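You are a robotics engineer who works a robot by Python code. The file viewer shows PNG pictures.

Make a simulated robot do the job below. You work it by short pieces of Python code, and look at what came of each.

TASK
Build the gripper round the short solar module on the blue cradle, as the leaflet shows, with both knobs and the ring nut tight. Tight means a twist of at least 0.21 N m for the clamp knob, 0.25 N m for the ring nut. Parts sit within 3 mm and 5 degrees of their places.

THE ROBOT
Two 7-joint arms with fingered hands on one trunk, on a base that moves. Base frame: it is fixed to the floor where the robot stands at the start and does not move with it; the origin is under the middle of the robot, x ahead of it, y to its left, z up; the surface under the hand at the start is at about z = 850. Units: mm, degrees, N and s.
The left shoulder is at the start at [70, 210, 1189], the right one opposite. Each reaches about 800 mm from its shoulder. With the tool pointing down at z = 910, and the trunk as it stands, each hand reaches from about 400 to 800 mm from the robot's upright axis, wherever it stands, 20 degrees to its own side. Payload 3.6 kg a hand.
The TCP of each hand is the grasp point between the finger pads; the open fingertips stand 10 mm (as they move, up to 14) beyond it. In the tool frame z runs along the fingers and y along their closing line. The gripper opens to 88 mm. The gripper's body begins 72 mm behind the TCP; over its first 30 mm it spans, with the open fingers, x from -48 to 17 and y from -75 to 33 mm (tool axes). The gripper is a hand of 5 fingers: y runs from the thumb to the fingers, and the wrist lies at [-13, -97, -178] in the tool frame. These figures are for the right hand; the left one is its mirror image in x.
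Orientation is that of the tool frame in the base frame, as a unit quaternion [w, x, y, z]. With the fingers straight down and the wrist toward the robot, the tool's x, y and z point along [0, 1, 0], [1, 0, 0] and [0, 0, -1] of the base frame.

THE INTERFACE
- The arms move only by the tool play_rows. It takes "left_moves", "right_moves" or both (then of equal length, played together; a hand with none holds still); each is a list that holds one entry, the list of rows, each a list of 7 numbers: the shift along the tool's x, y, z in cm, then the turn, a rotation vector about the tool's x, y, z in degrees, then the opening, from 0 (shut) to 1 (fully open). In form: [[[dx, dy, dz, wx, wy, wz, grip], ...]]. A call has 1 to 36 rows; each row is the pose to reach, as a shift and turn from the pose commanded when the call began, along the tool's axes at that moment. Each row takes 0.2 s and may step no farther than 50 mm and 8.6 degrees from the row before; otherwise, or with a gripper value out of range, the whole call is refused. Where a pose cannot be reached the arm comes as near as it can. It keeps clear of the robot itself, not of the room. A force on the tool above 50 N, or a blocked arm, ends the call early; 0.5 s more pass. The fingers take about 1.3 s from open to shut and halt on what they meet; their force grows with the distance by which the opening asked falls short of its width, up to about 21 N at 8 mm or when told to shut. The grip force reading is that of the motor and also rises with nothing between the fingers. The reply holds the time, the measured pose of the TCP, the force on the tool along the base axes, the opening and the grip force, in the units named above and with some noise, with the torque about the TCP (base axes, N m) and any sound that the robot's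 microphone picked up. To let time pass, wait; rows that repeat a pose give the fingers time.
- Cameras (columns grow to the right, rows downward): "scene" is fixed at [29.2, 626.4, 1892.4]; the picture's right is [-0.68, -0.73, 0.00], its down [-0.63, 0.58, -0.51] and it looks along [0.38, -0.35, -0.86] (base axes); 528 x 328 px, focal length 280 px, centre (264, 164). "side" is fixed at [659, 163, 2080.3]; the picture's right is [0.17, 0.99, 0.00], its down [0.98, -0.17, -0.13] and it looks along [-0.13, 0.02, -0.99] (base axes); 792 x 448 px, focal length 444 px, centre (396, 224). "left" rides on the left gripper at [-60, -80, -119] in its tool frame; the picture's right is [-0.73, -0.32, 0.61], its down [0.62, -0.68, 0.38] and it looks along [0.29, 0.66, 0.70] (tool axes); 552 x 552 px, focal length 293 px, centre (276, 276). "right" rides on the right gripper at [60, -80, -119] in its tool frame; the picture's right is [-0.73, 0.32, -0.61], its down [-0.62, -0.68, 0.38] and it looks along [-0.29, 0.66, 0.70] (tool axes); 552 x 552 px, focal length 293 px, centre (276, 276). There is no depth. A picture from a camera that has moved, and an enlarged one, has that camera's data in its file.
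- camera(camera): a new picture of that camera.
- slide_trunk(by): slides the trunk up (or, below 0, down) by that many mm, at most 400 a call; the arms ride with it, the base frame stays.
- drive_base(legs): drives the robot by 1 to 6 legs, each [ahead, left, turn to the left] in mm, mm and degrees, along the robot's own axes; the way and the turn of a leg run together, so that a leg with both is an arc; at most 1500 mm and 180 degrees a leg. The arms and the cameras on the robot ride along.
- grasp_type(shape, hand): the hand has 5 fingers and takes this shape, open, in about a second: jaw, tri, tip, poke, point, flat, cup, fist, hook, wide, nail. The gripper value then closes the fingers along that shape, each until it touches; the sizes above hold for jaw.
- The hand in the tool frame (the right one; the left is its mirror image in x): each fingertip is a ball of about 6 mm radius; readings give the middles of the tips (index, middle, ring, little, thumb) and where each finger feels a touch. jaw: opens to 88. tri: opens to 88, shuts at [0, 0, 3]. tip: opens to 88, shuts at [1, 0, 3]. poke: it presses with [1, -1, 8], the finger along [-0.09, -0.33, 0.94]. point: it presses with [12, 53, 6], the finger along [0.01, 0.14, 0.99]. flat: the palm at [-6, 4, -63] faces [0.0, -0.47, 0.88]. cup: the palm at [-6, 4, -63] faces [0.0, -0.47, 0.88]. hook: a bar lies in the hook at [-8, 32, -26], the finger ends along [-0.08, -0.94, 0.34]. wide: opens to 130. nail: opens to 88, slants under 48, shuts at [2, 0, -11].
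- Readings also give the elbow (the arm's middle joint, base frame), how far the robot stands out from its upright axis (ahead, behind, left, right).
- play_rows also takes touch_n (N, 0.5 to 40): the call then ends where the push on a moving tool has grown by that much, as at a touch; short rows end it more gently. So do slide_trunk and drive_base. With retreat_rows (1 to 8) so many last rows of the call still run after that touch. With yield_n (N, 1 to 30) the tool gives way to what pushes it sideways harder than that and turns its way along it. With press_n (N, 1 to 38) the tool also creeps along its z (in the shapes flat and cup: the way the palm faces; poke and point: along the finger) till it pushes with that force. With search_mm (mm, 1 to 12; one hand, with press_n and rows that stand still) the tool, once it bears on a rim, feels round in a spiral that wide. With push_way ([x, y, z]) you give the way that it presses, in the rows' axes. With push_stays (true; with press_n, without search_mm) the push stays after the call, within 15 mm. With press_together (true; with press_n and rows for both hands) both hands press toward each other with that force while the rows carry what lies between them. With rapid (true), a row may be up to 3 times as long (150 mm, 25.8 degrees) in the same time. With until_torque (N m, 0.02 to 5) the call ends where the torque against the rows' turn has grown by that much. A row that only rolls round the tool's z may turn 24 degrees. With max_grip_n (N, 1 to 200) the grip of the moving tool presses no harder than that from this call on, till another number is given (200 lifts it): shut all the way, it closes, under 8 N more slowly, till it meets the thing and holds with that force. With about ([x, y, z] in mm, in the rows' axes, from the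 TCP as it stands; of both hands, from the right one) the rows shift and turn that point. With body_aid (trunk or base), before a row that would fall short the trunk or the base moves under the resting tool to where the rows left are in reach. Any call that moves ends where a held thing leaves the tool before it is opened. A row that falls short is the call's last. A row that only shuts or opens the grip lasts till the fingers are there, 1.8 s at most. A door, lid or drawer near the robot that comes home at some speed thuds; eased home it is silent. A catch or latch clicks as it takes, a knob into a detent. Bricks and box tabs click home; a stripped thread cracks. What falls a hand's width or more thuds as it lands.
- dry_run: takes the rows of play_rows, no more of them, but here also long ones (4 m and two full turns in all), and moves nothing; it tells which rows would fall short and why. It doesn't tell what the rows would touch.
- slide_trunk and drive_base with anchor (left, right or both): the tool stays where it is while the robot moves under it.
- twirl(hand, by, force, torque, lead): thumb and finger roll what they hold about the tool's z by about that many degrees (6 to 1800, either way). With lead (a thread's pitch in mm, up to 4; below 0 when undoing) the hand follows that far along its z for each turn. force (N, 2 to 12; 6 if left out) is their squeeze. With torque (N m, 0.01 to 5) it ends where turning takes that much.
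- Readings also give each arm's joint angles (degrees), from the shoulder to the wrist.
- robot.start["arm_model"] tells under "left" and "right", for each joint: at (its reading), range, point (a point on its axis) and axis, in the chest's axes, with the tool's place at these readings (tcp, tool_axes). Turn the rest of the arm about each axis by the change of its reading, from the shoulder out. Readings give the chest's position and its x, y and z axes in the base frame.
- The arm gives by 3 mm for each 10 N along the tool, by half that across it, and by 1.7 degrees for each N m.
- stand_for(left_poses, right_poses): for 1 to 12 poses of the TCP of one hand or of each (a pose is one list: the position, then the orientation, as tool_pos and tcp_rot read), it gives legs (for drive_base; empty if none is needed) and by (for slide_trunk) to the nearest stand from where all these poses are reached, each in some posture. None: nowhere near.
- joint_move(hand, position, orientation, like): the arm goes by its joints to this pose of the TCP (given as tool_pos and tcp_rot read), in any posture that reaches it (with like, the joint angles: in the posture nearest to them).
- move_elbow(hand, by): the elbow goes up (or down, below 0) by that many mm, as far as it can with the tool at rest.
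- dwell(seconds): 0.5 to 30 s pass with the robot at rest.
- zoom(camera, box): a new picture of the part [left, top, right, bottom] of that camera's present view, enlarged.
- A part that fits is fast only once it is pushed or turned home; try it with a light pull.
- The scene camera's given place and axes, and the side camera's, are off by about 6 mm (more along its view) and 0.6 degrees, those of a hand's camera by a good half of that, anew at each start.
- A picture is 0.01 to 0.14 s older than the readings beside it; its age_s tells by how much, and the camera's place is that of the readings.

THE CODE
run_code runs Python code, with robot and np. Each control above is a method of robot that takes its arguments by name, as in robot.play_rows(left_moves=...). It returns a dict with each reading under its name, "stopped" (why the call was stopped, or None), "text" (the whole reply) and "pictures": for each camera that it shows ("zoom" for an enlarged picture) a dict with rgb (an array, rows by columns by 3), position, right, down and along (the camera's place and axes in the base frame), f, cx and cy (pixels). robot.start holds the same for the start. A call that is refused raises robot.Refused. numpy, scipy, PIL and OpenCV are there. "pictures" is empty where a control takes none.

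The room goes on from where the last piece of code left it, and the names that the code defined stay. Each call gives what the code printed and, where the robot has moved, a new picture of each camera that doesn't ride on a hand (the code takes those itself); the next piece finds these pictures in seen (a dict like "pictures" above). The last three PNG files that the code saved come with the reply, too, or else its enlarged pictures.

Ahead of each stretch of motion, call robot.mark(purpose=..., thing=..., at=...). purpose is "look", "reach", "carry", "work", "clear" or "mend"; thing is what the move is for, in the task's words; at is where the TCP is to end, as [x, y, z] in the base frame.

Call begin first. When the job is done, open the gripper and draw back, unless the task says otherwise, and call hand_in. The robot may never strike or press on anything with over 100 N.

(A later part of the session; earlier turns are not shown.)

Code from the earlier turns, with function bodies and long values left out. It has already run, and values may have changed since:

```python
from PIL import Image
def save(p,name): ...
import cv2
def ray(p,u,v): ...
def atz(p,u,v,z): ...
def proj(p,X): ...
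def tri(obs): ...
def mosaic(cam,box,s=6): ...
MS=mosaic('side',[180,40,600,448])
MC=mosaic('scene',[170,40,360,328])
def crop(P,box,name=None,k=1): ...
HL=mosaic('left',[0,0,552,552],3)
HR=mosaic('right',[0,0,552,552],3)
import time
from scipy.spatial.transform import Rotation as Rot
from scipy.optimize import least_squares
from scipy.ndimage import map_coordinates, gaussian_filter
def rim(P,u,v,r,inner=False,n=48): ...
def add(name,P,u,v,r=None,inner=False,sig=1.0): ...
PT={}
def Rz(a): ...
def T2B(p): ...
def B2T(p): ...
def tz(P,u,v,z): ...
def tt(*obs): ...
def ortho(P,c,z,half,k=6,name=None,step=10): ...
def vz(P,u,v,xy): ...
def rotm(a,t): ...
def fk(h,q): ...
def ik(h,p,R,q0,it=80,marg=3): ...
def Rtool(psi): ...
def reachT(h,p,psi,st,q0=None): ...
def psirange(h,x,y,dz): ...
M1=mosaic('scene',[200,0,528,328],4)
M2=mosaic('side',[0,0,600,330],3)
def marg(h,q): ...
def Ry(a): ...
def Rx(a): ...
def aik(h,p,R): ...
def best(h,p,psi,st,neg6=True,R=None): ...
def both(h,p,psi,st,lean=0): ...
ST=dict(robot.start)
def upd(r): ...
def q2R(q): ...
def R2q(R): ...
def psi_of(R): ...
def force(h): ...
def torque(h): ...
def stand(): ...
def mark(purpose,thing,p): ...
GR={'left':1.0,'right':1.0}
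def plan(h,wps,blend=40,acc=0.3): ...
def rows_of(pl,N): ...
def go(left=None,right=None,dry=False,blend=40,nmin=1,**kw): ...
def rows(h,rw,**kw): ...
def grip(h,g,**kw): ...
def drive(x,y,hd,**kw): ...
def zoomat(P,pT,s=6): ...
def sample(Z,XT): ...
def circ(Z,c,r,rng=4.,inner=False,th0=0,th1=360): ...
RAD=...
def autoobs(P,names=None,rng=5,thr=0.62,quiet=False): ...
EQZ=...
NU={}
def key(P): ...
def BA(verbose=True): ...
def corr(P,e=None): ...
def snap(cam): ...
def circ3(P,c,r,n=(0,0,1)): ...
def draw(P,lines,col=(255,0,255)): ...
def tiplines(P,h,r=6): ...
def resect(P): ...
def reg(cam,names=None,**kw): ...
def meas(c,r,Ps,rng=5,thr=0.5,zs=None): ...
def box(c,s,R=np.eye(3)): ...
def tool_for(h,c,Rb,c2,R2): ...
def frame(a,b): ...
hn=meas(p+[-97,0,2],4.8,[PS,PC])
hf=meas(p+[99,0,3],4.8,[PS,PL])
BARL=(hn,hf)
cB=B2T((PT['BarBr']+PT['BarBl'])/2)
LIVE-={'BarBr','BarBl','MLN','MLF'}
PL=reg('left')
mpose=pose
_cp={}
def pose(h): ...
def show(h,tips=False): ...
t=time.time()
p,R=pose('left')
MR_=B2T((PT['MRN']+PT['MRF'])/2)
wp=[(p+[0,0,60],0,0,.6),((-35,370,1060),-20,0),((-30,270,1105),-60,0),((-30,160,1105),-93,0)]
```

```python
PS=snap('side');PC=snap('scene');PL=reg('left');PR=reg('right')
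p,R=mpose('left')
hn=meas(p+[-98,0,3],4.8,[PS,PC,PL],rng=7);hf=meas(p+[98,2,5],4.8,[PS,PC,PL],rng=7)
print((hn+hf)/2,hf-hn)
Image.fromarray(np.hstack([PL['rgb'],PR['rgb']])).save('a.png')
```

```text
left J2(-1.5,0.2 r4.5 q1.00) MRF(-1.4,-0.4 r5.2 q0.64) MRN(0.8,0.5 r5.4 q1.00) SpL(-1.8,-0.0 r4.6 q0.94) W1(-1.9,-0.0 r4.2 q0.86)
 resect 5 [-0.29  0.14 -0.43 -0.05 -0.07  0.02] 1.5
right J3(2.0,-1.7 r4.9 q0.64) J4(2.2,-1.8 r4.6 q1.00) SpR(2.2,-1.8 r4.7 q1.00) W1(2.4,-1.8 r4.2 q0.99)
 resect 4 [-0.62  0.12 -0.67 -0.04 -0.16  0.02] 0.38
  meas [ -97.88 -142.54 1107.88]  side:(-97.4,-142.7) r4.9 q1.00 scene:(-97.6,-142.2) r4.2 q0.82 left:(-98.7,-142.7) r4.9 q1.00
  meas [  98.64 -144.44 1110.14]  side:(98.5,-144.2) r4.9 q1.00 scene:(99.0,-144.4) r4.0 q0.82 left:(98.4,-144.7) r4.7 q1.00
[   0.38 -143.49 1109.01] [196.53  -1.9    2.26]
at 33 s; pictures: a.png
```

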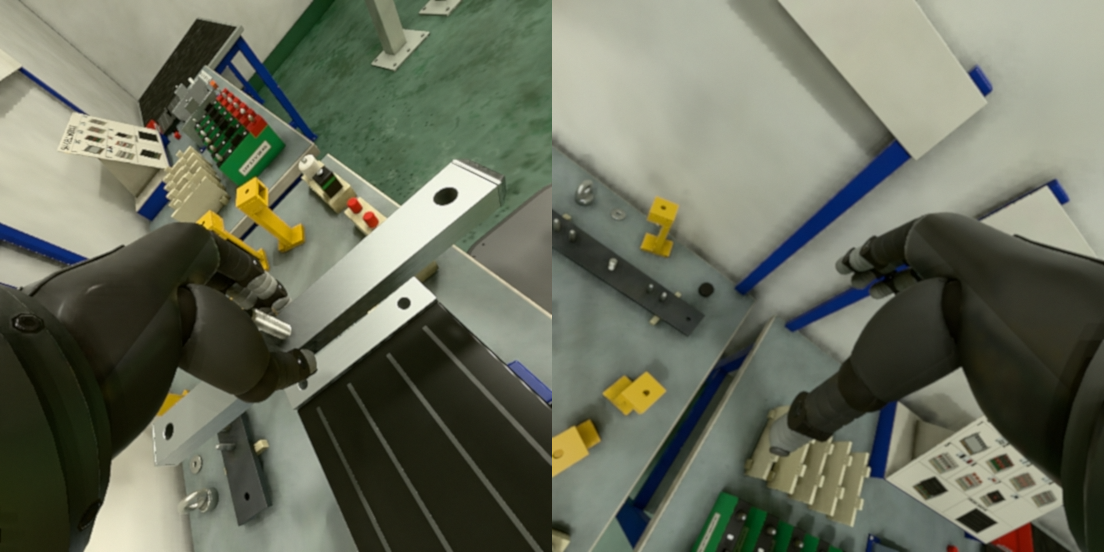

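```python
t=time.time();BA(['MRN','MRF','MLN','MLF','J1','J2','J3']);print(time.time()-t)
hn=meas(hn,4.8,[PS,PC,PL]);hf=meas(hf,4.8,[PS,PC,PL])
MR_=B2T((PT['MRN']+PT['MRF'])/2);RM=frame(B2T(PT['MRN']),B2T(PT['MRF']));print(MR_,RM[:,0]*110)
pt,Rt=tool_for('left',(hn+hf)/2,frame(hn,hf),MR_+[0,0,16],RM);print(pt)
mark('carry','cross bar',pt)
go(left=[(pt+[0,0,50],Rt,0,.6),(pt+[0,0,24],Rt,0,.3)],blend=20)
PS=snap('side');PC=snap('scene');PL=reg('left')
hn=meas(MR_+[-98,0,40],4.8,[PS,PC,PL]);hf=meas(MR_+[98,0,40],4.8,[PS,PC,PL]);print((hn+hf)/2,hf-hn)
```

```text
J1 [  87.67 -301.42  995.44] sd [0.9 0.9 2.1] max 0.5
J2 [   1.7  -465.68  995.43] sd [1.1 1.1 2.1] max 0.3
J3 [  96.34 -501.83  995.42] sd [1.2 1.2 2.1] max 0.6
MLF [ 57.56 169.73 998.62] sd [0.6 0.6 2.1] max 1.2
MLN [-52.52 169.76 998.66] sd [0.5 0.6 2.1] max 1.2
MRF [  57.34 -166.    998.61] sd [0.7 0.8 2.1] max 0.6
MRN [ -52.95 -165.96  998.64] sd [0.7 0.7 2.1] max 0.7
side[ 2.25 -0.72 -0.67  0.07  0.22  0.24] scene[ 4.23  3.77  1.89  0.   -0.04 -0.2 ] left[-2.47 -1.46 -4.65  0.31 -0.35  0.45] right[-3.31 -0.88  3.05 -0.01 -0.01 -0.01]
rms 0.21 nuis [0.18 0.32 0.3  0.03 0.05 0.03]
0.3003671169281006
  meas [ -97.98 -142.22 1107.23]  side:(-97.9,-142.3) r4.9 q1.00 scene:(-97.9,-142.2) r4.2 q0.78 left:(-98.1,-142.1) r4.9 q1.00
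  meas [  98.53 -143.64 1110.17]  side:(98.3,-143.6) r4.9 q1.00 scene:(98.8,-143.6) r4.0 q0.71 left:(98.2,-143.6) r4.6 q1.00
[   2.19 -165.98  998.62] [110.    -0.04  -0.03]
[   3.9  -170.31 1010.47]
t=34.7 left p=[   4.3 -170.4 1033.8] psi=-93.1 z=[-1.  -0.2] w=16.8 g=21.4 F=[-0.2  0.4 -2.9] M=[-0.02 -0.01 -0.01] q=[ 54.  50. -66. 102.  97. -66. -52.] stop=None
  > left_touch: [[-3.7, 11.8, 3.3], [9.0, 11.6, 2.7], [23.6, 9.9, 0.5], -, [-0.3, -13.6, 1.8]]
left J2(0.4,2.4 r4.5 q0.97) J3(-0.2,2.6 r4.4 q0.76) MRF(0.2,0.7 r5.6 q0.65) MRN(0.5,0.9 r5.4 q0.69) SpL(-0.8,0.8 r4.6 q0.99) W1(-0.6,1.0 r4.4 q0.74)
 resect 6 [-0.13 -0.77 -0.26  0.02 -0.03  0.03] 0.38
  meas [ -95.89 -168.55 1037.6 ]  side:(-95.9,-168.6) r4.9 q1.00 scene:(-95.9,-168.7) r4.2 q0.86 left:(-95.8,-168.4) r4.9 q1.00
  meas [ 100.12 -168.38 1038.4 ]  side:(100.5,-168.3) r4.9 q0.99 scene:(99.7,-169.0) r5.2 q0.58 left:(100.0,-168.0) r4.6 q0.97
[   2.11 -168.47 1038.  ] [196.01   0.17   0.8 ]
at 35 s; pictures: scene, side, 380_zoom.png, 381_zoom.png, 382_zoom.png
```

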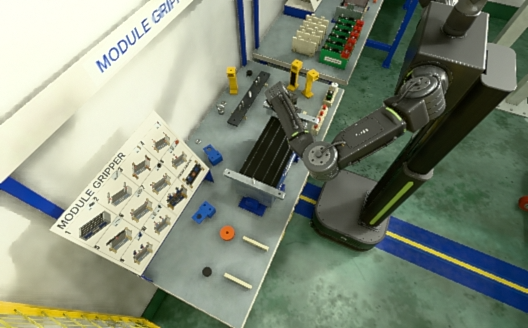

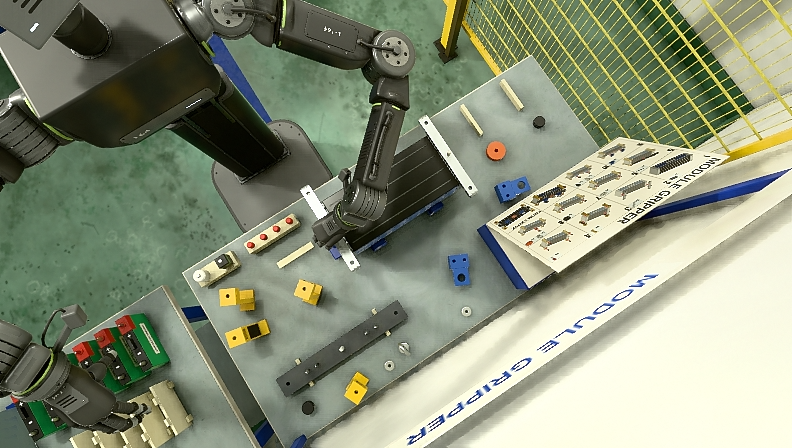

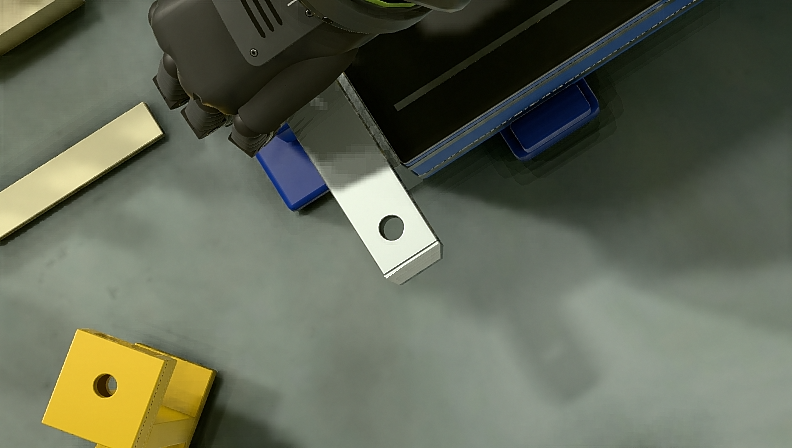

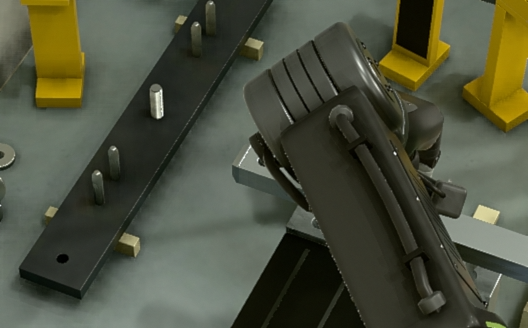

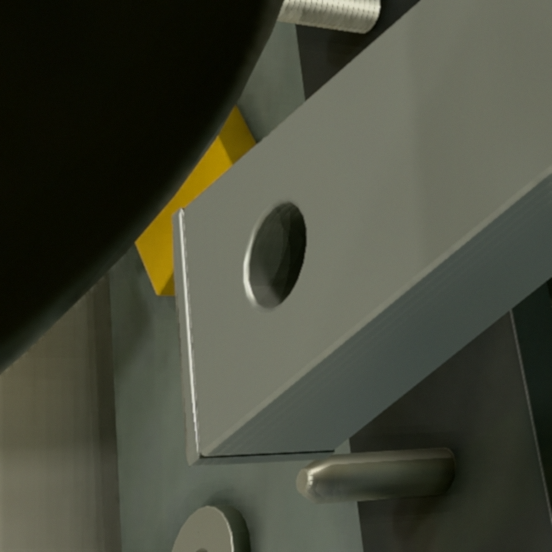

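```python
print(pose('left')[0],mpose('left')[0])
pt,Rt=tool_for('left',(hn+hf)/2,frame(hn,hf),MR_+[0,0,16],RM);print(pt)
mark('carry','cross bar',pt)
go(left=[(pt+[0,0,21],Rt,0,.1),(pt+[0,0,-2.5],Rt,0,.1)],blend=2,touch_n=7)
PS=snap('side');PC=snap('scene');PL=reg('left')
hn=meas(MR_+[-98,0,16],4.8,[PS,PC,PL]);hf=meas(MR_+[98,0,16],4.8,[PS,PL]);print((hn+hf)/2,hf-hn)
save(crop(PL,(0,0,552,552),None,1.5),'a.png')
```

```text
[   4.07 -170.38 1034.39] [   4.27 -170.4  1033.8 ]
[   4.13 -167.9  1011.  ]
t=36.3 left p=[   3.9 -168.8 1010.6] psi=-93.0 z=[-1.1  0.3] w=16.8 g=20.6 F=[ 0.2  0.7 -0.5] M=[-0.03 -0.05  0.  ] q=[ 52.  49. -67. 100.  96. -64. -54.] stop=None
  > left_touch: [[-3.5, 12.6, 2.2], [8.9, 11.2, 2.9], [22.8, 9.3, 0.2], [35.5, 10.3, -5.2], [0.1, -14.0, 1.8]]
left J2(-0.5,-2.0 r4.5 q0.86) J3(-0.4,-2.1 r4.4 q0.78) SpL(-0.5,-0.6 r4.7 q1.00) W1(-0.1,-0.9 r4.4 q0.69)
 resect 4 [-0.18  0.4   0.19 -0.08  0.01 -0.01] 0.28
  meas [ -95.59 -166.41 1015.04]  side:(-95.6,-166.4) r4.9 q1.00 scene:(-95.6,-166.4) r4.1 q0.86 left:(-95.6,-166.4) r4.9 q1.00
  meas [ 100.76 -166.21 1014.74]  side:(100.8,-166.2) r4.9 q0.97 left:(100.7,-166.2) r4.6 q0.97
[   2.58 -166.31 1014.89] [196.35   0.2   -0.3 ]
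at 36 s; pictures: scene, side, a.png
```

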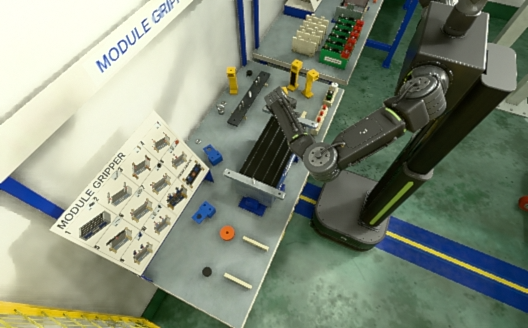

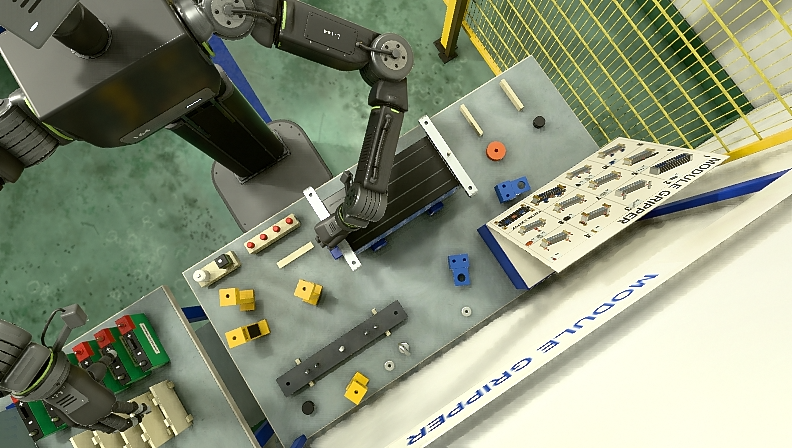

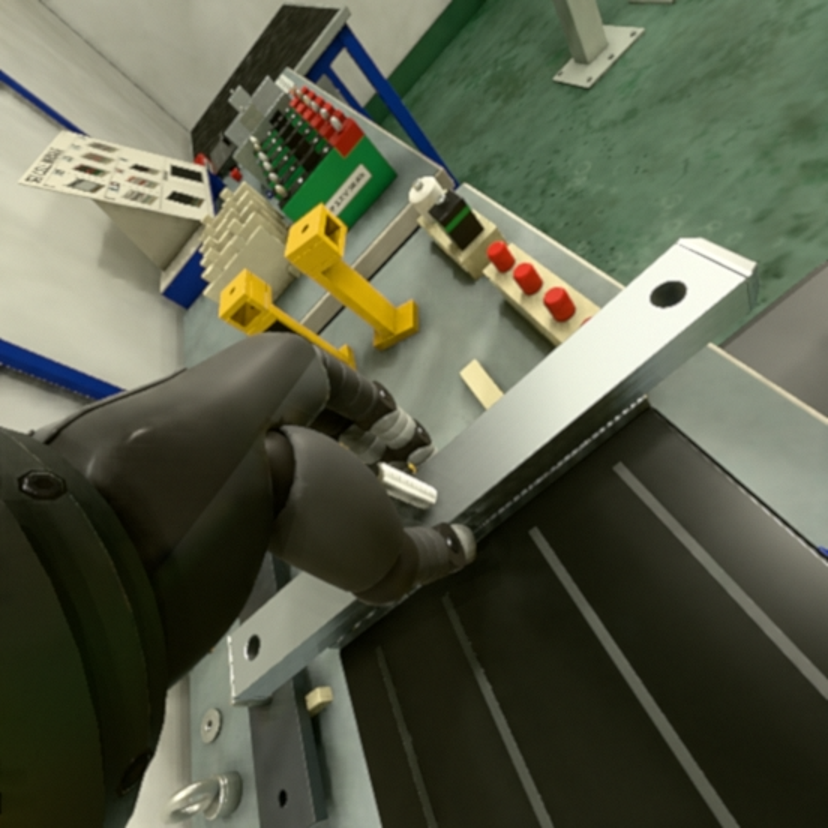

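```python
BARR=(hn,hf);LIVE-={'MRN','MRF'}
def bx(x0,x1,y0,y1,z0,z1): return np.array([[x0,y0,z0],[x1,y1,z1]],float)
def jawm(d=None):
    d=JD if d is None else d
    a,b,w,hs,pl,f0,f1,ft,H=d
    return [bx(a,b,-w,w,-hs,0),bx(pl,b,-w,w,ft,-hs),bx(f0,f1,-w,w,H,ft)]
JD=np.array([-17.5,22.3,18.8,30,10.3,-11.2,41.9,-136,-146.])
def edgepts(boxes,step=3.):
    Pp=[];Tg=[]
    for b in boxes:
        for ax in range(3):
            o=[k for k in range(3) if k!=ax]
            for i in(0,1):
                for j in(0,1):
                    n=EDN.get((len(Pp)),0)
                    t=np.linspace(0.12,0.88,8);p=np.zeros((8,3));p[:,ax]=b[0,ax]+t*(b[1,ax]-b[0,ax]);p[:,o[0]]=b[i,o[0]];p[:,o[1]]=b[j,o[1]]
                    Pp.append(p);Tg.append(np.tile(np.eye(3)[ax],(8,1)))
    return np.concatenate(Pp),np.concatenate(Tg)
EDN={}
def visible(boxes,pts,o):
    vis=np.ones(len(pts),bool);d=o-pts
    for b in boxes:
        t0=(b[0]+.05-pts)/d;t1=(b[1]-.05-pts)/d
        lo=np.minimum(t0,t1).max(1);hi=np.maximum(t0,t1).min(1);vis&=~((hi>lo)&(hi>0))
    # drop flat joins between boxes
    cnt=np.zeros(len(pts))
    for s in np.array([[x,y,z] for x in(-1,1) for y in(-1,1) for z in(-1,1)])*.2:
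        cnt+=np.any([((pts+s>b[0])&(pts+s<b[1])).all(1) for b in boxes],0)
    return vis&(cnt!=4)
def yellow(c): return (c[...,0]>1.9*c[...,2]+12)&(c[...,0]>c[...,1]*1.02)
def fitbox(model,c,R,Zs,colour=None,ranges=(4,2,1,0.7),dims=None,fix=None,name=None):
    c=np.array(c,float);R=R.copy();ims=[gaussian_filter(np.asarray(Z['rgb']).astype(float),(1,1,0)) for Z in Zs];Cs=[corr(Z) for Z in Zs]
    d=None if dims is None else np.array(dims,float)
    for rg in ranges:
        boxes=model(d);pts,tg=edgepts(boxes);M=[]
        for Z,im,C in zip(Zs,ims,Cs):
            o=(B2T(C['position'])-c)@R;idx=np.where(visible(boxes,pts,o))[0]
            W=pts[idx]@R.T+c;uv=proj(C,T2B(W));t=proj(C,T2B(W+tg[idx]@R.T))-uv;t/=np.linalg.norm(t,axis=1)[:,None];n=t[:,::-1]*[1,-1]
            k=Z['f']/np.linalg.norm(o);s=np.arange(-rg*k-3,rg*k+3,0.25);q=uv[:,None]+n[:,None]*s[None,:,None]-.5
            col=np.mean([np.stack([map_coordinates(im[...,j],[q[...,1]+a*t[:,None,1],q[...,0]+a*t[:,None,0]],order=1,mode='nearest') for j in range(3)],-1) for a in(-1.5,0,1.5)],0)
            g=np.linalg.norm(np.sqrt(col[:,12:]+4)-np.sqrt(col[:,:-12]+4),axis=-1);sm=s[6:-6]
            if colour: g=g*(colour(col[:,12:])|colour(col[:,:-12]))
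            j=(np.minimum(g,2.5+.1*g)*np.exp(-.5*(sm/(rg*k))**2)).argmax(1);gm=g[np.arange(len(j)),j]
            ok=(gm>0.5)&(j>0)&(j<len(sm)-1)&(uv>3).all(1)&(uv[:,0]<im.shape[1]-3)&(uv[:,1]<im.shape[0]-3)
            M.append((C,idx[ok],(uv+n*sm[j][:,None])[ok],n[ok],k))
        def fun(x):
            pp=pts if d is None else edgepts(model(d+x[6:]))[0]
            W=pp@(Rot.from_rotvec(x[3:6],degrees=True).as_matrix()@R).T+c+x[:3]
            return np.concatenate([((proj(C,T2B(W[i]))-m)*n).sum(1)/k for C,i,m,n,k in M]+[x[:6]*(np.array(fix) if fix is not None else 0.02)]+[x[6:]*.05])
        s=least_squares(fun,np.zeros(6+(0 if d is None else len(d))),loss='cauchy',f_scale=max(rg/4,.2))
        c=c+s.x[:3];R=Rot.from_rotvec(s.x[3:6],degrees=True).as_matrix()@R
        if d is not None: d=d+s.x[6:]
    e=Rot.from_matrix(R).as_euler('ZYX',degrees=True)
    print('  fit',c,'yaw,pitch,roll',e,'n',[len(m[1]) for m in M],'inl',(abs(s.fun)<.4).mean().round(2),'' if d is None else d)
    if name:
        ln=[l for b in model(d) for l in box(c+R@b.mean(0),b[1]-b[0],R)];out=[]
        for Z in Zs:
            uv=np.concatenate([proj(corr(Z),T2B(l)) for l in ln]);lo=uv.min(0)-15;hi=uv.max(0)+15;m=(hi-lo).max();ce=(lo+hi)/2
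            b=tuple(int(x) for x in(*(ce-m/2),*(ce-m/2)+m));b=(b[0],b[1],b[0]+int(m),b[1]+int(m))
            out.append(cv2.resize(draw(crop(Z,b,None,600/int(m)),ln)['rgb'],(600,600)))
        Image.fromarray(np.hstack(out)).save(name)
    return (c,R) if d is None else (c,R,d)
JP={}
for n,yaw,Zs in(('J1',-52,[MS,HR,HL]),('J3',78,[MS,HR]),('J4',-66,[MS,HR,HL,MC]),('J2',-27,[MS,HR,MC])):
    c,R,d=fitbox(jawm,B2T(PT[n]),Rz(yaw),Zs,yellow,(2,1,.7),JD,fix=[9,9,9,9,9,.02],name='a.png' if n=='J1' else None);JP[n]=(c,R,d)
JD=np.median([JP[n][2] for n in JP],0);print(JD)
def jawgrasp(h,c,R,sg,off):
    yaw=np.degrees(np.arctan2(R[1,0],R[0,0]));return c+R@[off,0,-9],(yaw+90*sg+180)%360-180
g1,ps1=jawgrasp('left',*JP['J1'][:2],1,9);print(g1,ps1)
p,R=pose('left')
wp=[(p+[0,0,62],None,.5,.7),((45,-240,1080),-25,.6),(g1+[0,0,55],ps1,.68),(g1+[0,0,30],ps1,.68,.5)]
go(left=wp,dry=True)
```

```text
fit [  87.73 -301.38  995.39] yaw,pitch,roll [-52.71  -0.12   0.05] n [149, 158, 130] inl 0.99 [ -17.55   22.36   18.95   29.32   10.46  -11.51   41.83 -135.68 -145.78]
  fit [  96.31 -501.82  995.4 ] yaw,pitch,roll [77.49  0.71  0.02] n [111, 145] inl 0.98 [ -17.42   22.49   18.88   29.4    11.08   -9.48   44.17 -134.87 -145.3 ]
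  fit [ 358.68 -324.31  995.14] yaw,pitch,roll [-66.28   0.01  -0.03] n [143, 159, 159, 157] inl 0.98 [ -17.45   22.29   18.8    29.44   10.52  -11.3    41.85 -135.52 -145.44]
  fit [   1.71 -465.6   995.42] yaw,pitch,roll [-27.22  -0.03   0.01] n [129, 150, 155] inl 0.99 [ -17.42   22.41   18.89   29.62   10.84  -11.23   42.23 -135.79 -145.8 ]
[ -17.44   22.38   18.88   29.42   10.68  -11.27   42.04 -135.6  -145.61]
[  93.2  -308.55  986.41] 37.29111274042168
22 rows: every row is in reach
left fingertips at the last pose, as now bent (base frame): [[657.0, -46.0, 1013.0], [646.0, -39.0, 1013.0], [633.0, -33.0, 1016.0], [620.0, -30.0, 1027.0], [637.0, -72.0, 1014.0]]
at 36 s; pictures: scene, side, a.png
```

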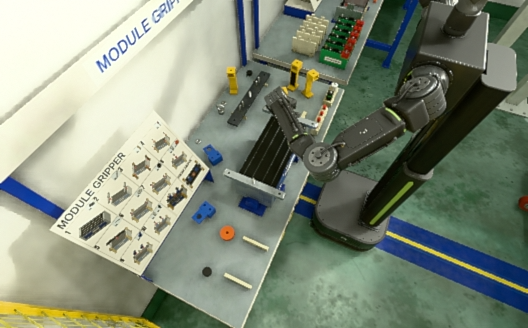

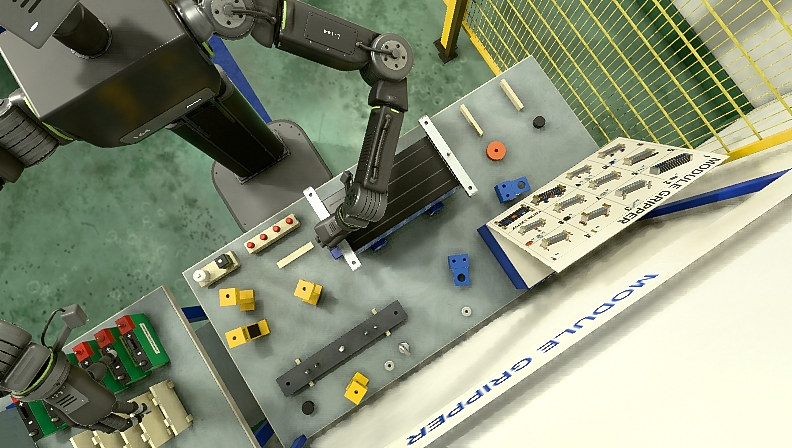

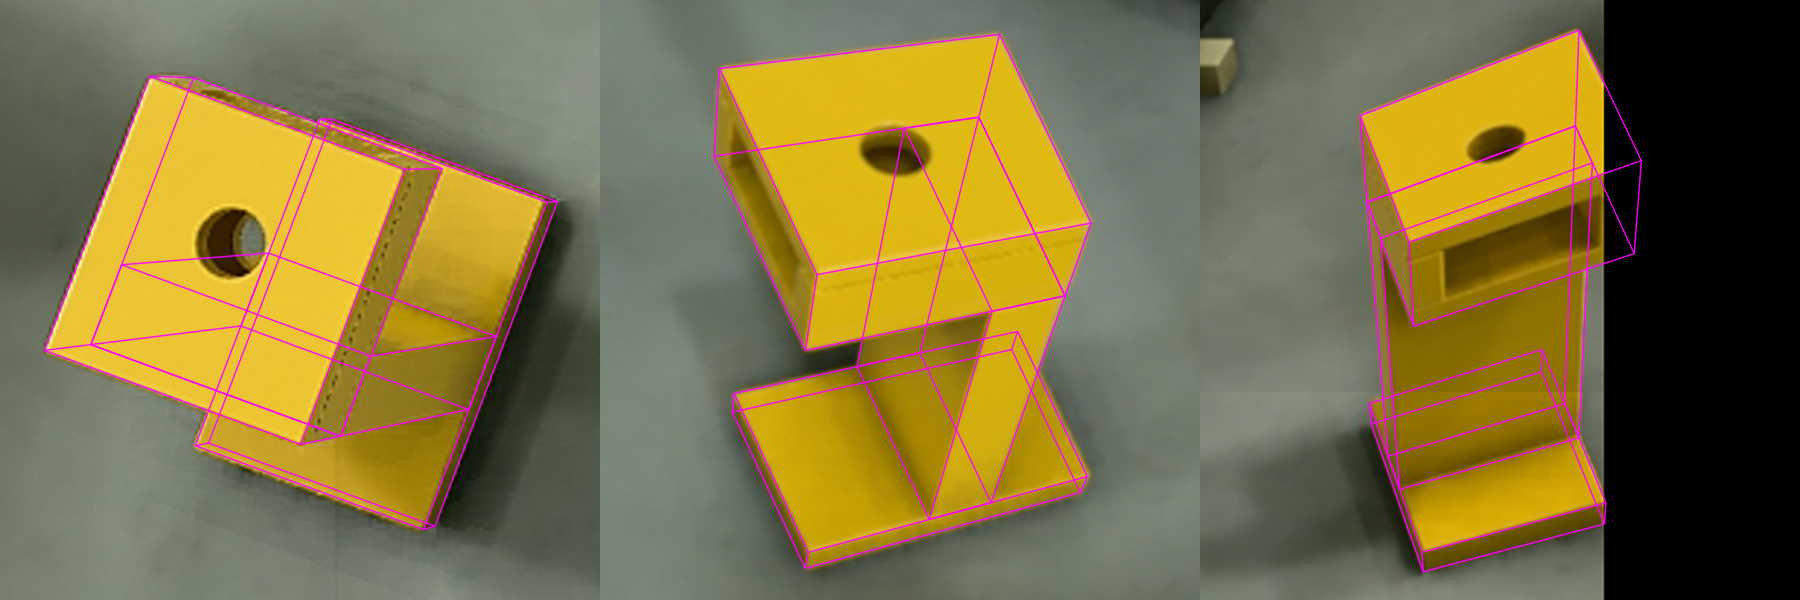

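```python
mark('clear','cross bar',p+[0,0,60])
grip('left',.46)
mark('reach','jaw',g1)
go(left=wp,blend=[20,60,20])
PL=reg('left');print(ST['left_fingertips'])
p,R=mpose('left');save(draw(crop(PL,(0,0,552,552),None,2),tiplines(PL,'left')),'a.png')
```

```text
t=37.7 left p=[   4.3 -168.6 1009. ] psi=-93.1 z=[-1.3  0.2] w=40.1 g=0.0 F=[ 0.2 -0.1 -0.1] M=[-0.01  0.02  0.03] q=[ 52.  49. -67. 100.  96. -64. -54.] stop=None
  tips [[-4.6, 25.5, 3.2], [8.9, 26.1, 3.0], [22.8, 25.8, 0.2], [36.4, 28.0, -11.7], [-0.2, -27.2, 2.7]]
  > left_mean force: [0.28, -0.02, 1.22]
t=43.1 left p=[  94.5 -310.2 1017.4] psi=37.4 z=[0. 0.] w=57.3 g=0.1 F=[-0.2  0.5  0.3] M=[ 0.01 -0.02  0.03] q=[  95.    0. -124.   84.   67.  -78.  129.] stop=None
left J1(-0.4,1.1 r4.7 q0.86) J4(0.5,0.3 r4.6 q0.93) SpL(0.6,1.1 r4.6 q0.85) W1(0.7,0.7 r4.3 q0.97) W2(1.5,1.8 r4.2 q0.78)
 resect 5 [ 0.6  -0.36  0.12 -0.09  0.04 -0.09] 0.33
[[-5.0, 35.5, 3.1], [9.1, 35.5, 3.4], [23.1, 35.5, 0.5], [36.1, 37.4, -10.5], [0.3, -36.2, 2.1]]
at 43 s; pictures: scene, side, a.png
```

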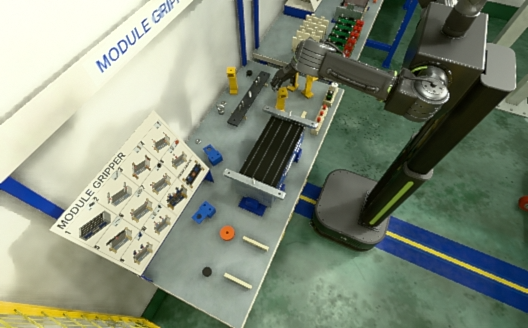

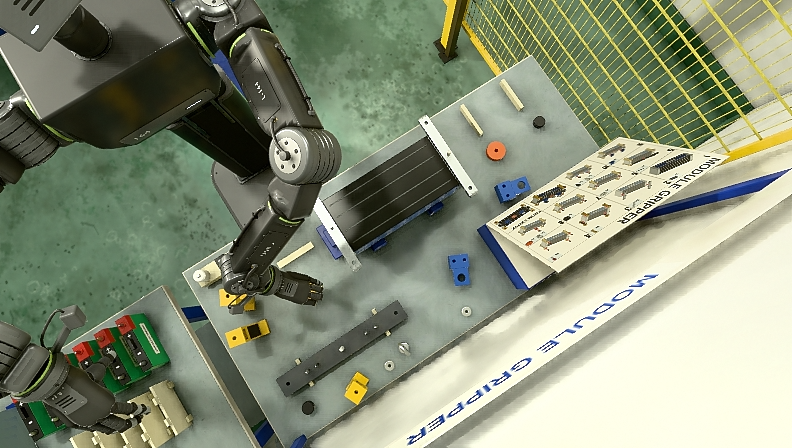

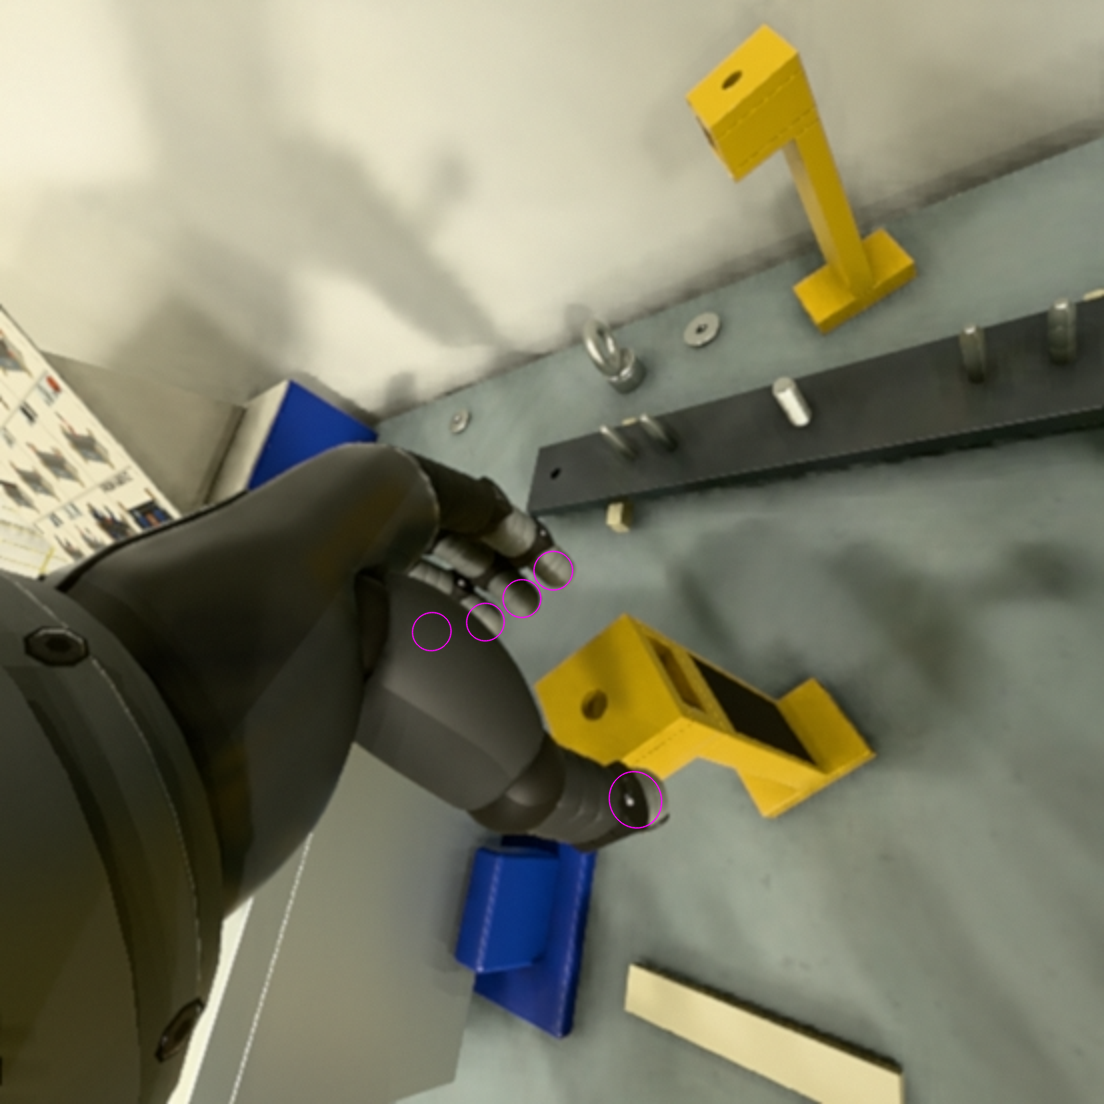

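```python
go(left=[(g1+[-0.5,0.7,0],ps1,.6,.4)])
grip('left',0)
LIVE-={'J1'}
def jawfit(h,c,R,name='a.png',cams=None,ranges=(5,2.5,1.2,.7)):
    global PH_
    Zs=[]
    for cam in cams or(h,'side','scene'):
        P=reg(cam,quiet=True) if cam in('left','right') else snap(cam)
        Z=zoomat(P,c+R@[10,0,-55],{'side':6,'scene':6}.get(cam,2.2 if cam==h else 3.5))
        if Z is not None: Zs.append(Z)
    return fitbox(jawm,c,R,Zs,yellow,ranges,name=name)
cj,Rj=jawfit('left',*JP['J1'][:2])
```

```text
t=44.3 left p=[  93.1 -306.6  985. ] psi=37.4 z=[0. 0.] w=51.9 g=0.0 F=[ 0.7 -0.9 -0.4] M=[-0.01 -0.01 -0.02] q=[  91.   -0. -125.   81.   64.  -76.  130.] stop=None
t=46.1 left p=[  93.4 -306.8  985. ] psi=37.4 z=[0. 0.] w=30.6 g=20.9 F=[-0.6 -0.7  0.5] M=[ 0.02 -0.02 -0.04] q=[  91.   -0. -125.   81.   64.  -76.  130.] stop=None
  tips [[-3.9, 22.5, 3.4], [10.1, 21.4, 2.6], [23.0, 21.2, 0.0], [35.6, 31.7, -10.4], [-1.6, -22.7, 2.4]]
  > left_mean force: [-0.33, 0.02, 0.09]
  > left_touch: [[-4.1, 19.1, 2.9], [9.1, 17.7, 3.7], [22.9, 17.1, -0.5], -, [-1.2, -19.4, 2.3]]
 resect 3 [ 0.45 -0.34 -0.15  0.09  0.09  0.06] 0.19
  fit [  88.19 -301.31  995.22] yaw,pitch,roll [-49.02  -0.15  -0.42] n [129, 27, 79] inl 0.9
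at 46 s; pictures: scene, side, a.png
```

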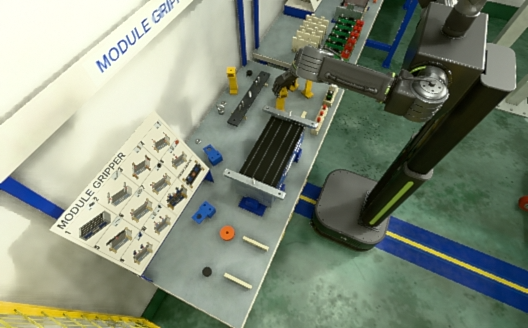

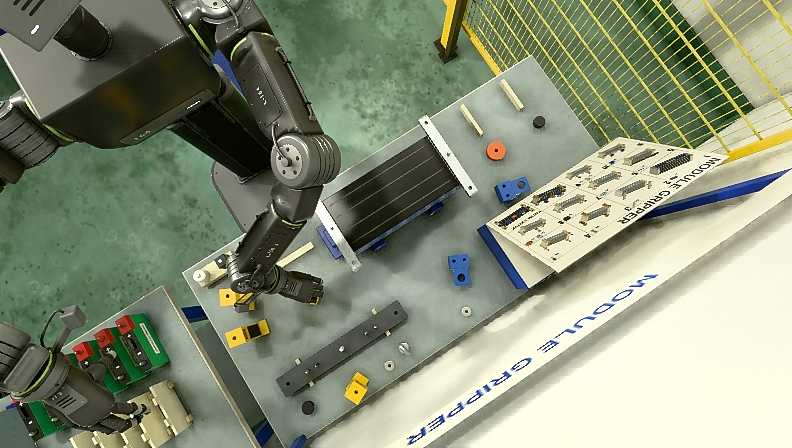

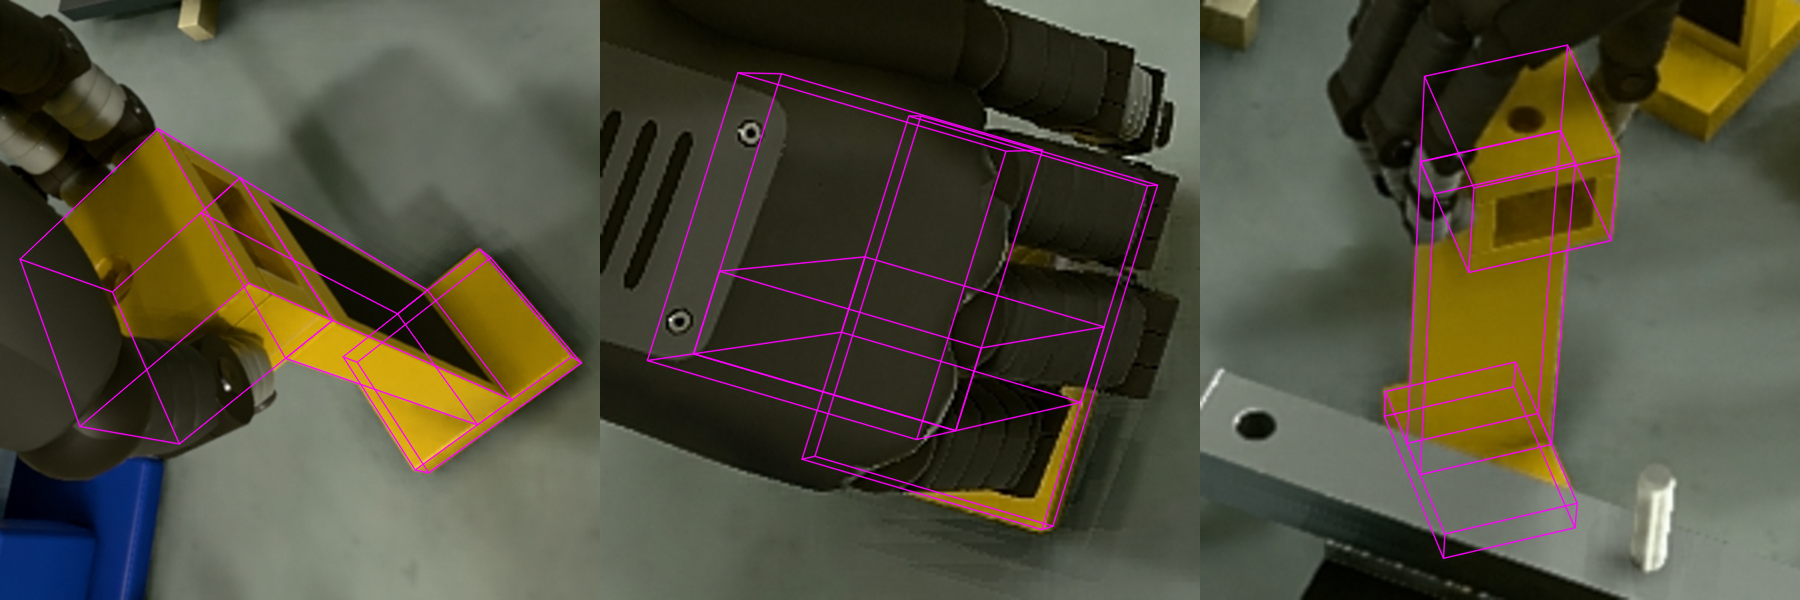

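```python
RF=frame(BARR[1],BARR[0]);RF=Rz(180)
tF=np.array([BARR[1][0],BARR[1][1],1021.5])
pt,Rt=tool_for('left',cj,Rj,tF+[52,0,0],RF);print(pt,psi_of(Rt))
p,R=pose('left')
wl=[(p+[0,0,27],None,0,.5),((160,-265,1013),-35,0),(pt+[14,-8,0],psi_of(Rt)+6,0),(pt,Rt,0,.4)]
g2,ps2=jawgrasp('right',*JP['J2'][:2],1,-6);print(g2,ps2)
wr=[(g2+[10,-20,180],ps2-15,.8,.6),(g2+[0,0,32],ps2,.66,.5)]
go(left=wl,right=wr,dry=True,blend=[20,60,15])
mark('carry','jaw',pt-[52,0,0])
c0,R0_=cj,Rj;p0,Rp0=mpose('left')
go(left=wl,right=wr,blend=[20,60,15])
def ride(h,c,Rb,p0,R0):
    p,R=mpose(h);D=R@R0.T;return p+D@(c-p0),D@Rb
cj,Rj=jawfit('left',*ride('left',c0,R0_,p0,Rp0),cams=('left','side','scene','right'))
```

```text
[ 144.94 -165.61 1012.44] -93.68476527582256
[  -3.62 -462.86  986.42] 62.78213994407403
21 rows: every row is in reach
left fingertips at the last pose, as now bent (base frame): [[642.0, 73.0, 1010.0], [655.0, 78.0, 1010.0], [667.0, 83.0, 1013.0], [682.0, 78.0, 1023.0], [629.0, 116.0, 1010.0]]
right fingertips at the last pose, as now bent (base frame): [[616.0, -187.0, 1017.0], [630.0, -187.0, 1016.0], [644.0, -188.0, 1019.0], [657.0, -191.0, 1035.0], [614.0, -286.0, 1018.0]]
t=51.6 left p=[ 145.9 -165.4 1012.1] psi=-93.8 z=[-0.  -0.6] w=29.4 g=21.1 F=[-1.1 -0.6 -3.4] M=[ 0.02  0.   -0.01] q=[ 76.  29. -93.  54. 124. -65. -82.] stop=None
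  > left_touch: [[-6.4, 19.7, 2.8], [8.7, 18.3, 3.1], [24.0, 17.7, 0.4], -, [0.4, -19.7, 2.5]]
t=51.6 right p=[  -3.8 -462.5 1017.9] psi=63.0 z=[-0.4 -0.1] w=59.4 g=0.0 F=[-0.7 -0.   0. ] M=[-0.01 -0.03 -0.01] q=[  95.   57. -124.  116.   82.  -25.   -5.] stop=None
 resect 3 [ 0.15 -0.52  0.52  0.08  0.01 -0.05] 0.23
 resect 6 [-0.05  0.76 -0.47 -0.03  0.01  0.07] 0.23
  fit [ 153.8  -165.07 1018.64] yaw,pitch,roll [-177.06    0.5    -1.81] n [44, 0, 61, 56] inl 0.71
at 52 s; pictures: scene, side
```

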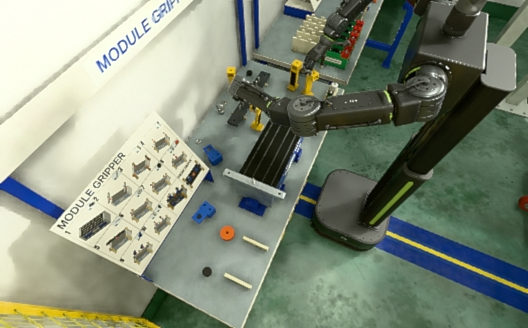

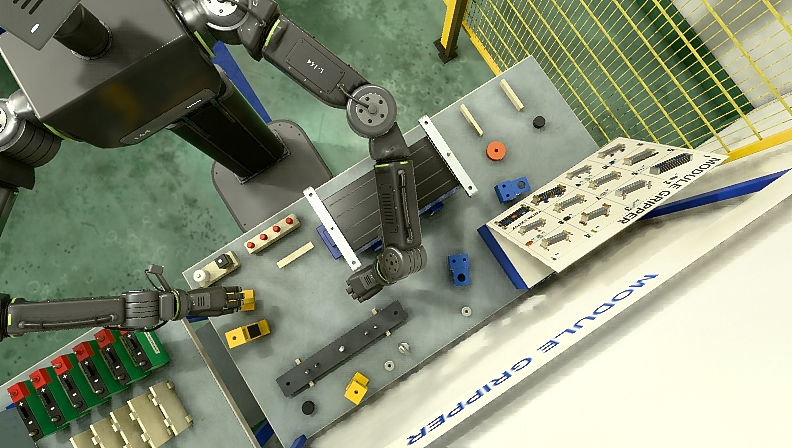

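```python
im=Image.open('a.png');print(im.size);im.save('b.png')
PL=snap('left');PR=snap('right')
Image.fromarray(np.hstack([crop(PL,(0,0,552,552),None,1.5)['rgb'],crop(PR,(0,0,552,552),None,1.5)['rgb']])).save('c.png')
```

```text
(2400, 600)
at 52 s; pictures: c.png
```

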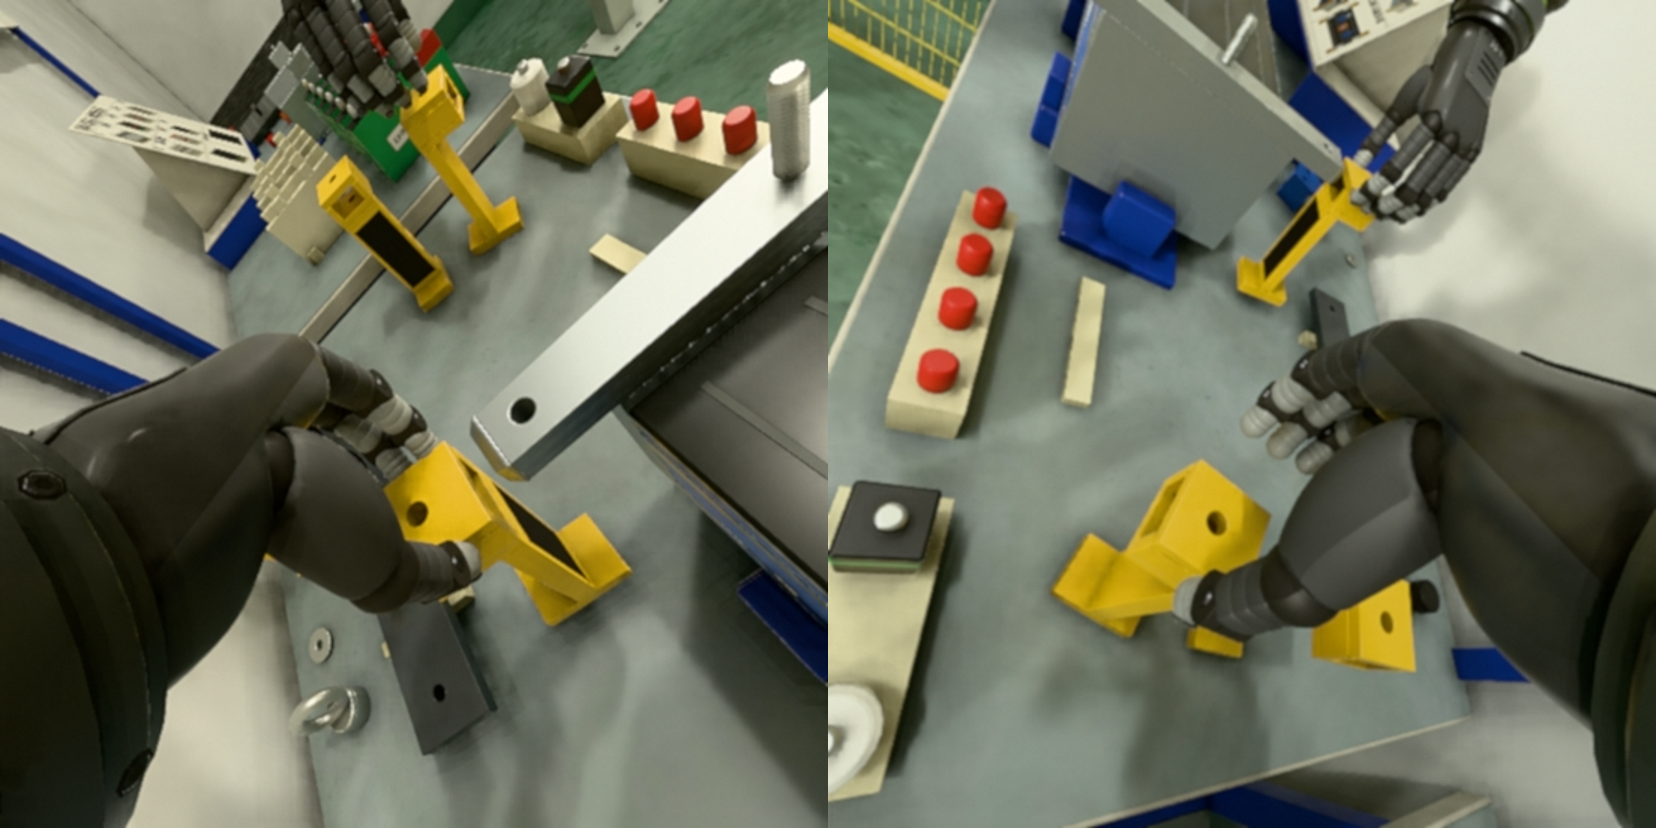

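```python
for n,c in(('BRn',BARR[0]),('BRf',BARR[1]),('BLn',BARL[0]),('BLf',BARL[1])): PT[n]=T2B(c);RAD[n]=4.8;LIVE.add(n)
EQZ.append(['BRn','BRf','BLn','BLf'])
for cam in('side','scene'): autoobs(snap(cam),['BRn','BRf','BLn','BLf'])
for cam in('left','right'): autoobs(snap(cam),['BRn','BRf','BLn','BLf'],thr=.55)
BA(['BRn','BRf','BLn','BLf'])
def tile(name,n=600):
    im=np.asarray(Image.open(name));k=im.shape[1]//n
    if k>3: Image.fromarray(np.vstack([im[:,:2*n],im[:,2*n:4*n]])).save(name)
def yellow(c): return (c[...,0]>1.55*c[...,2]+12)&(c[...,0]>c[...,1]*1.02)
_reg={}
def reg(cam,names=None,**kw):
    P=snap(cam)
    if key(P) not in NU: autoobs(P,names,**kw);resect(P)
    return P
def jawfit(h,c,R,name='a.png',cams=None,ranges=(6,3,1.5,.7)):
    Zs=[]
    for cam in cams or(h,'side','scene'):
        P=reg(cam,quiet=True) if cam in('left','right') else snap(cam)
        Z=zoomat(P,c+R@[10,0,-55],{'side':6,'scene':6}.get(cam,2.2 if cam==h else 3.5))
        if Z is not None: Zs.append(Z)
    o=fitbox(jawm,c,R,Zs,yellow,ranges,name=name);tile(name);return o
cj,Rj=jawfit('left',cj,Rj,cams=('left','side','scene','right'))
```

```text
side BLf(-0.2,1.6 r4.8 q1.00) BLn(-0.5,1.3 r4.9 q1.00) BRf(0.0,0.1 r4.9 q1.00) BRn(0.1,0.0 r4.9 q1.00)
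scene BLf(-0.3,2.0 r4.2 q0.81) BLn(-0.5,1.6 r4.5 q0.89)
left BRf(0.2,-0.0 r4.9 q1.00)
right BRf(0.1,0.2 r4.7 q0.64)
BLf [ 101.19  170.1  1015.13] sd [0.5 0.4 2. ] max 0.1
BLn [ -94.96  170.5  1015.13] sd [0.4 0.4 2. ] max 0.1
BRf [ 100.51 -165.91 1015.14] sd [0.4 0.4 2. ] max 0.5
side[ 1.93 -0.95  0.    0.07  0.24  0.25] scene[ 4.48  3.4   2.31 -0.01 -0.04 -0.19] left[-2.41 -1.81 -4.8   0.3  -0.36  0.46] right[-3.5  -0.71  2.83 -0.01 -0.01  0.03]
rms 0.21 nuis [0.22 0.33 0.27 0.05 0.04 0.04]
  fit [ 152.8  -164.19 1013.51] yaw,pitch,roll [-179.55    5.16   -0.22] n [138, 4, 124, 128] inl 0.84
at 52 s; pictures: a.png
```

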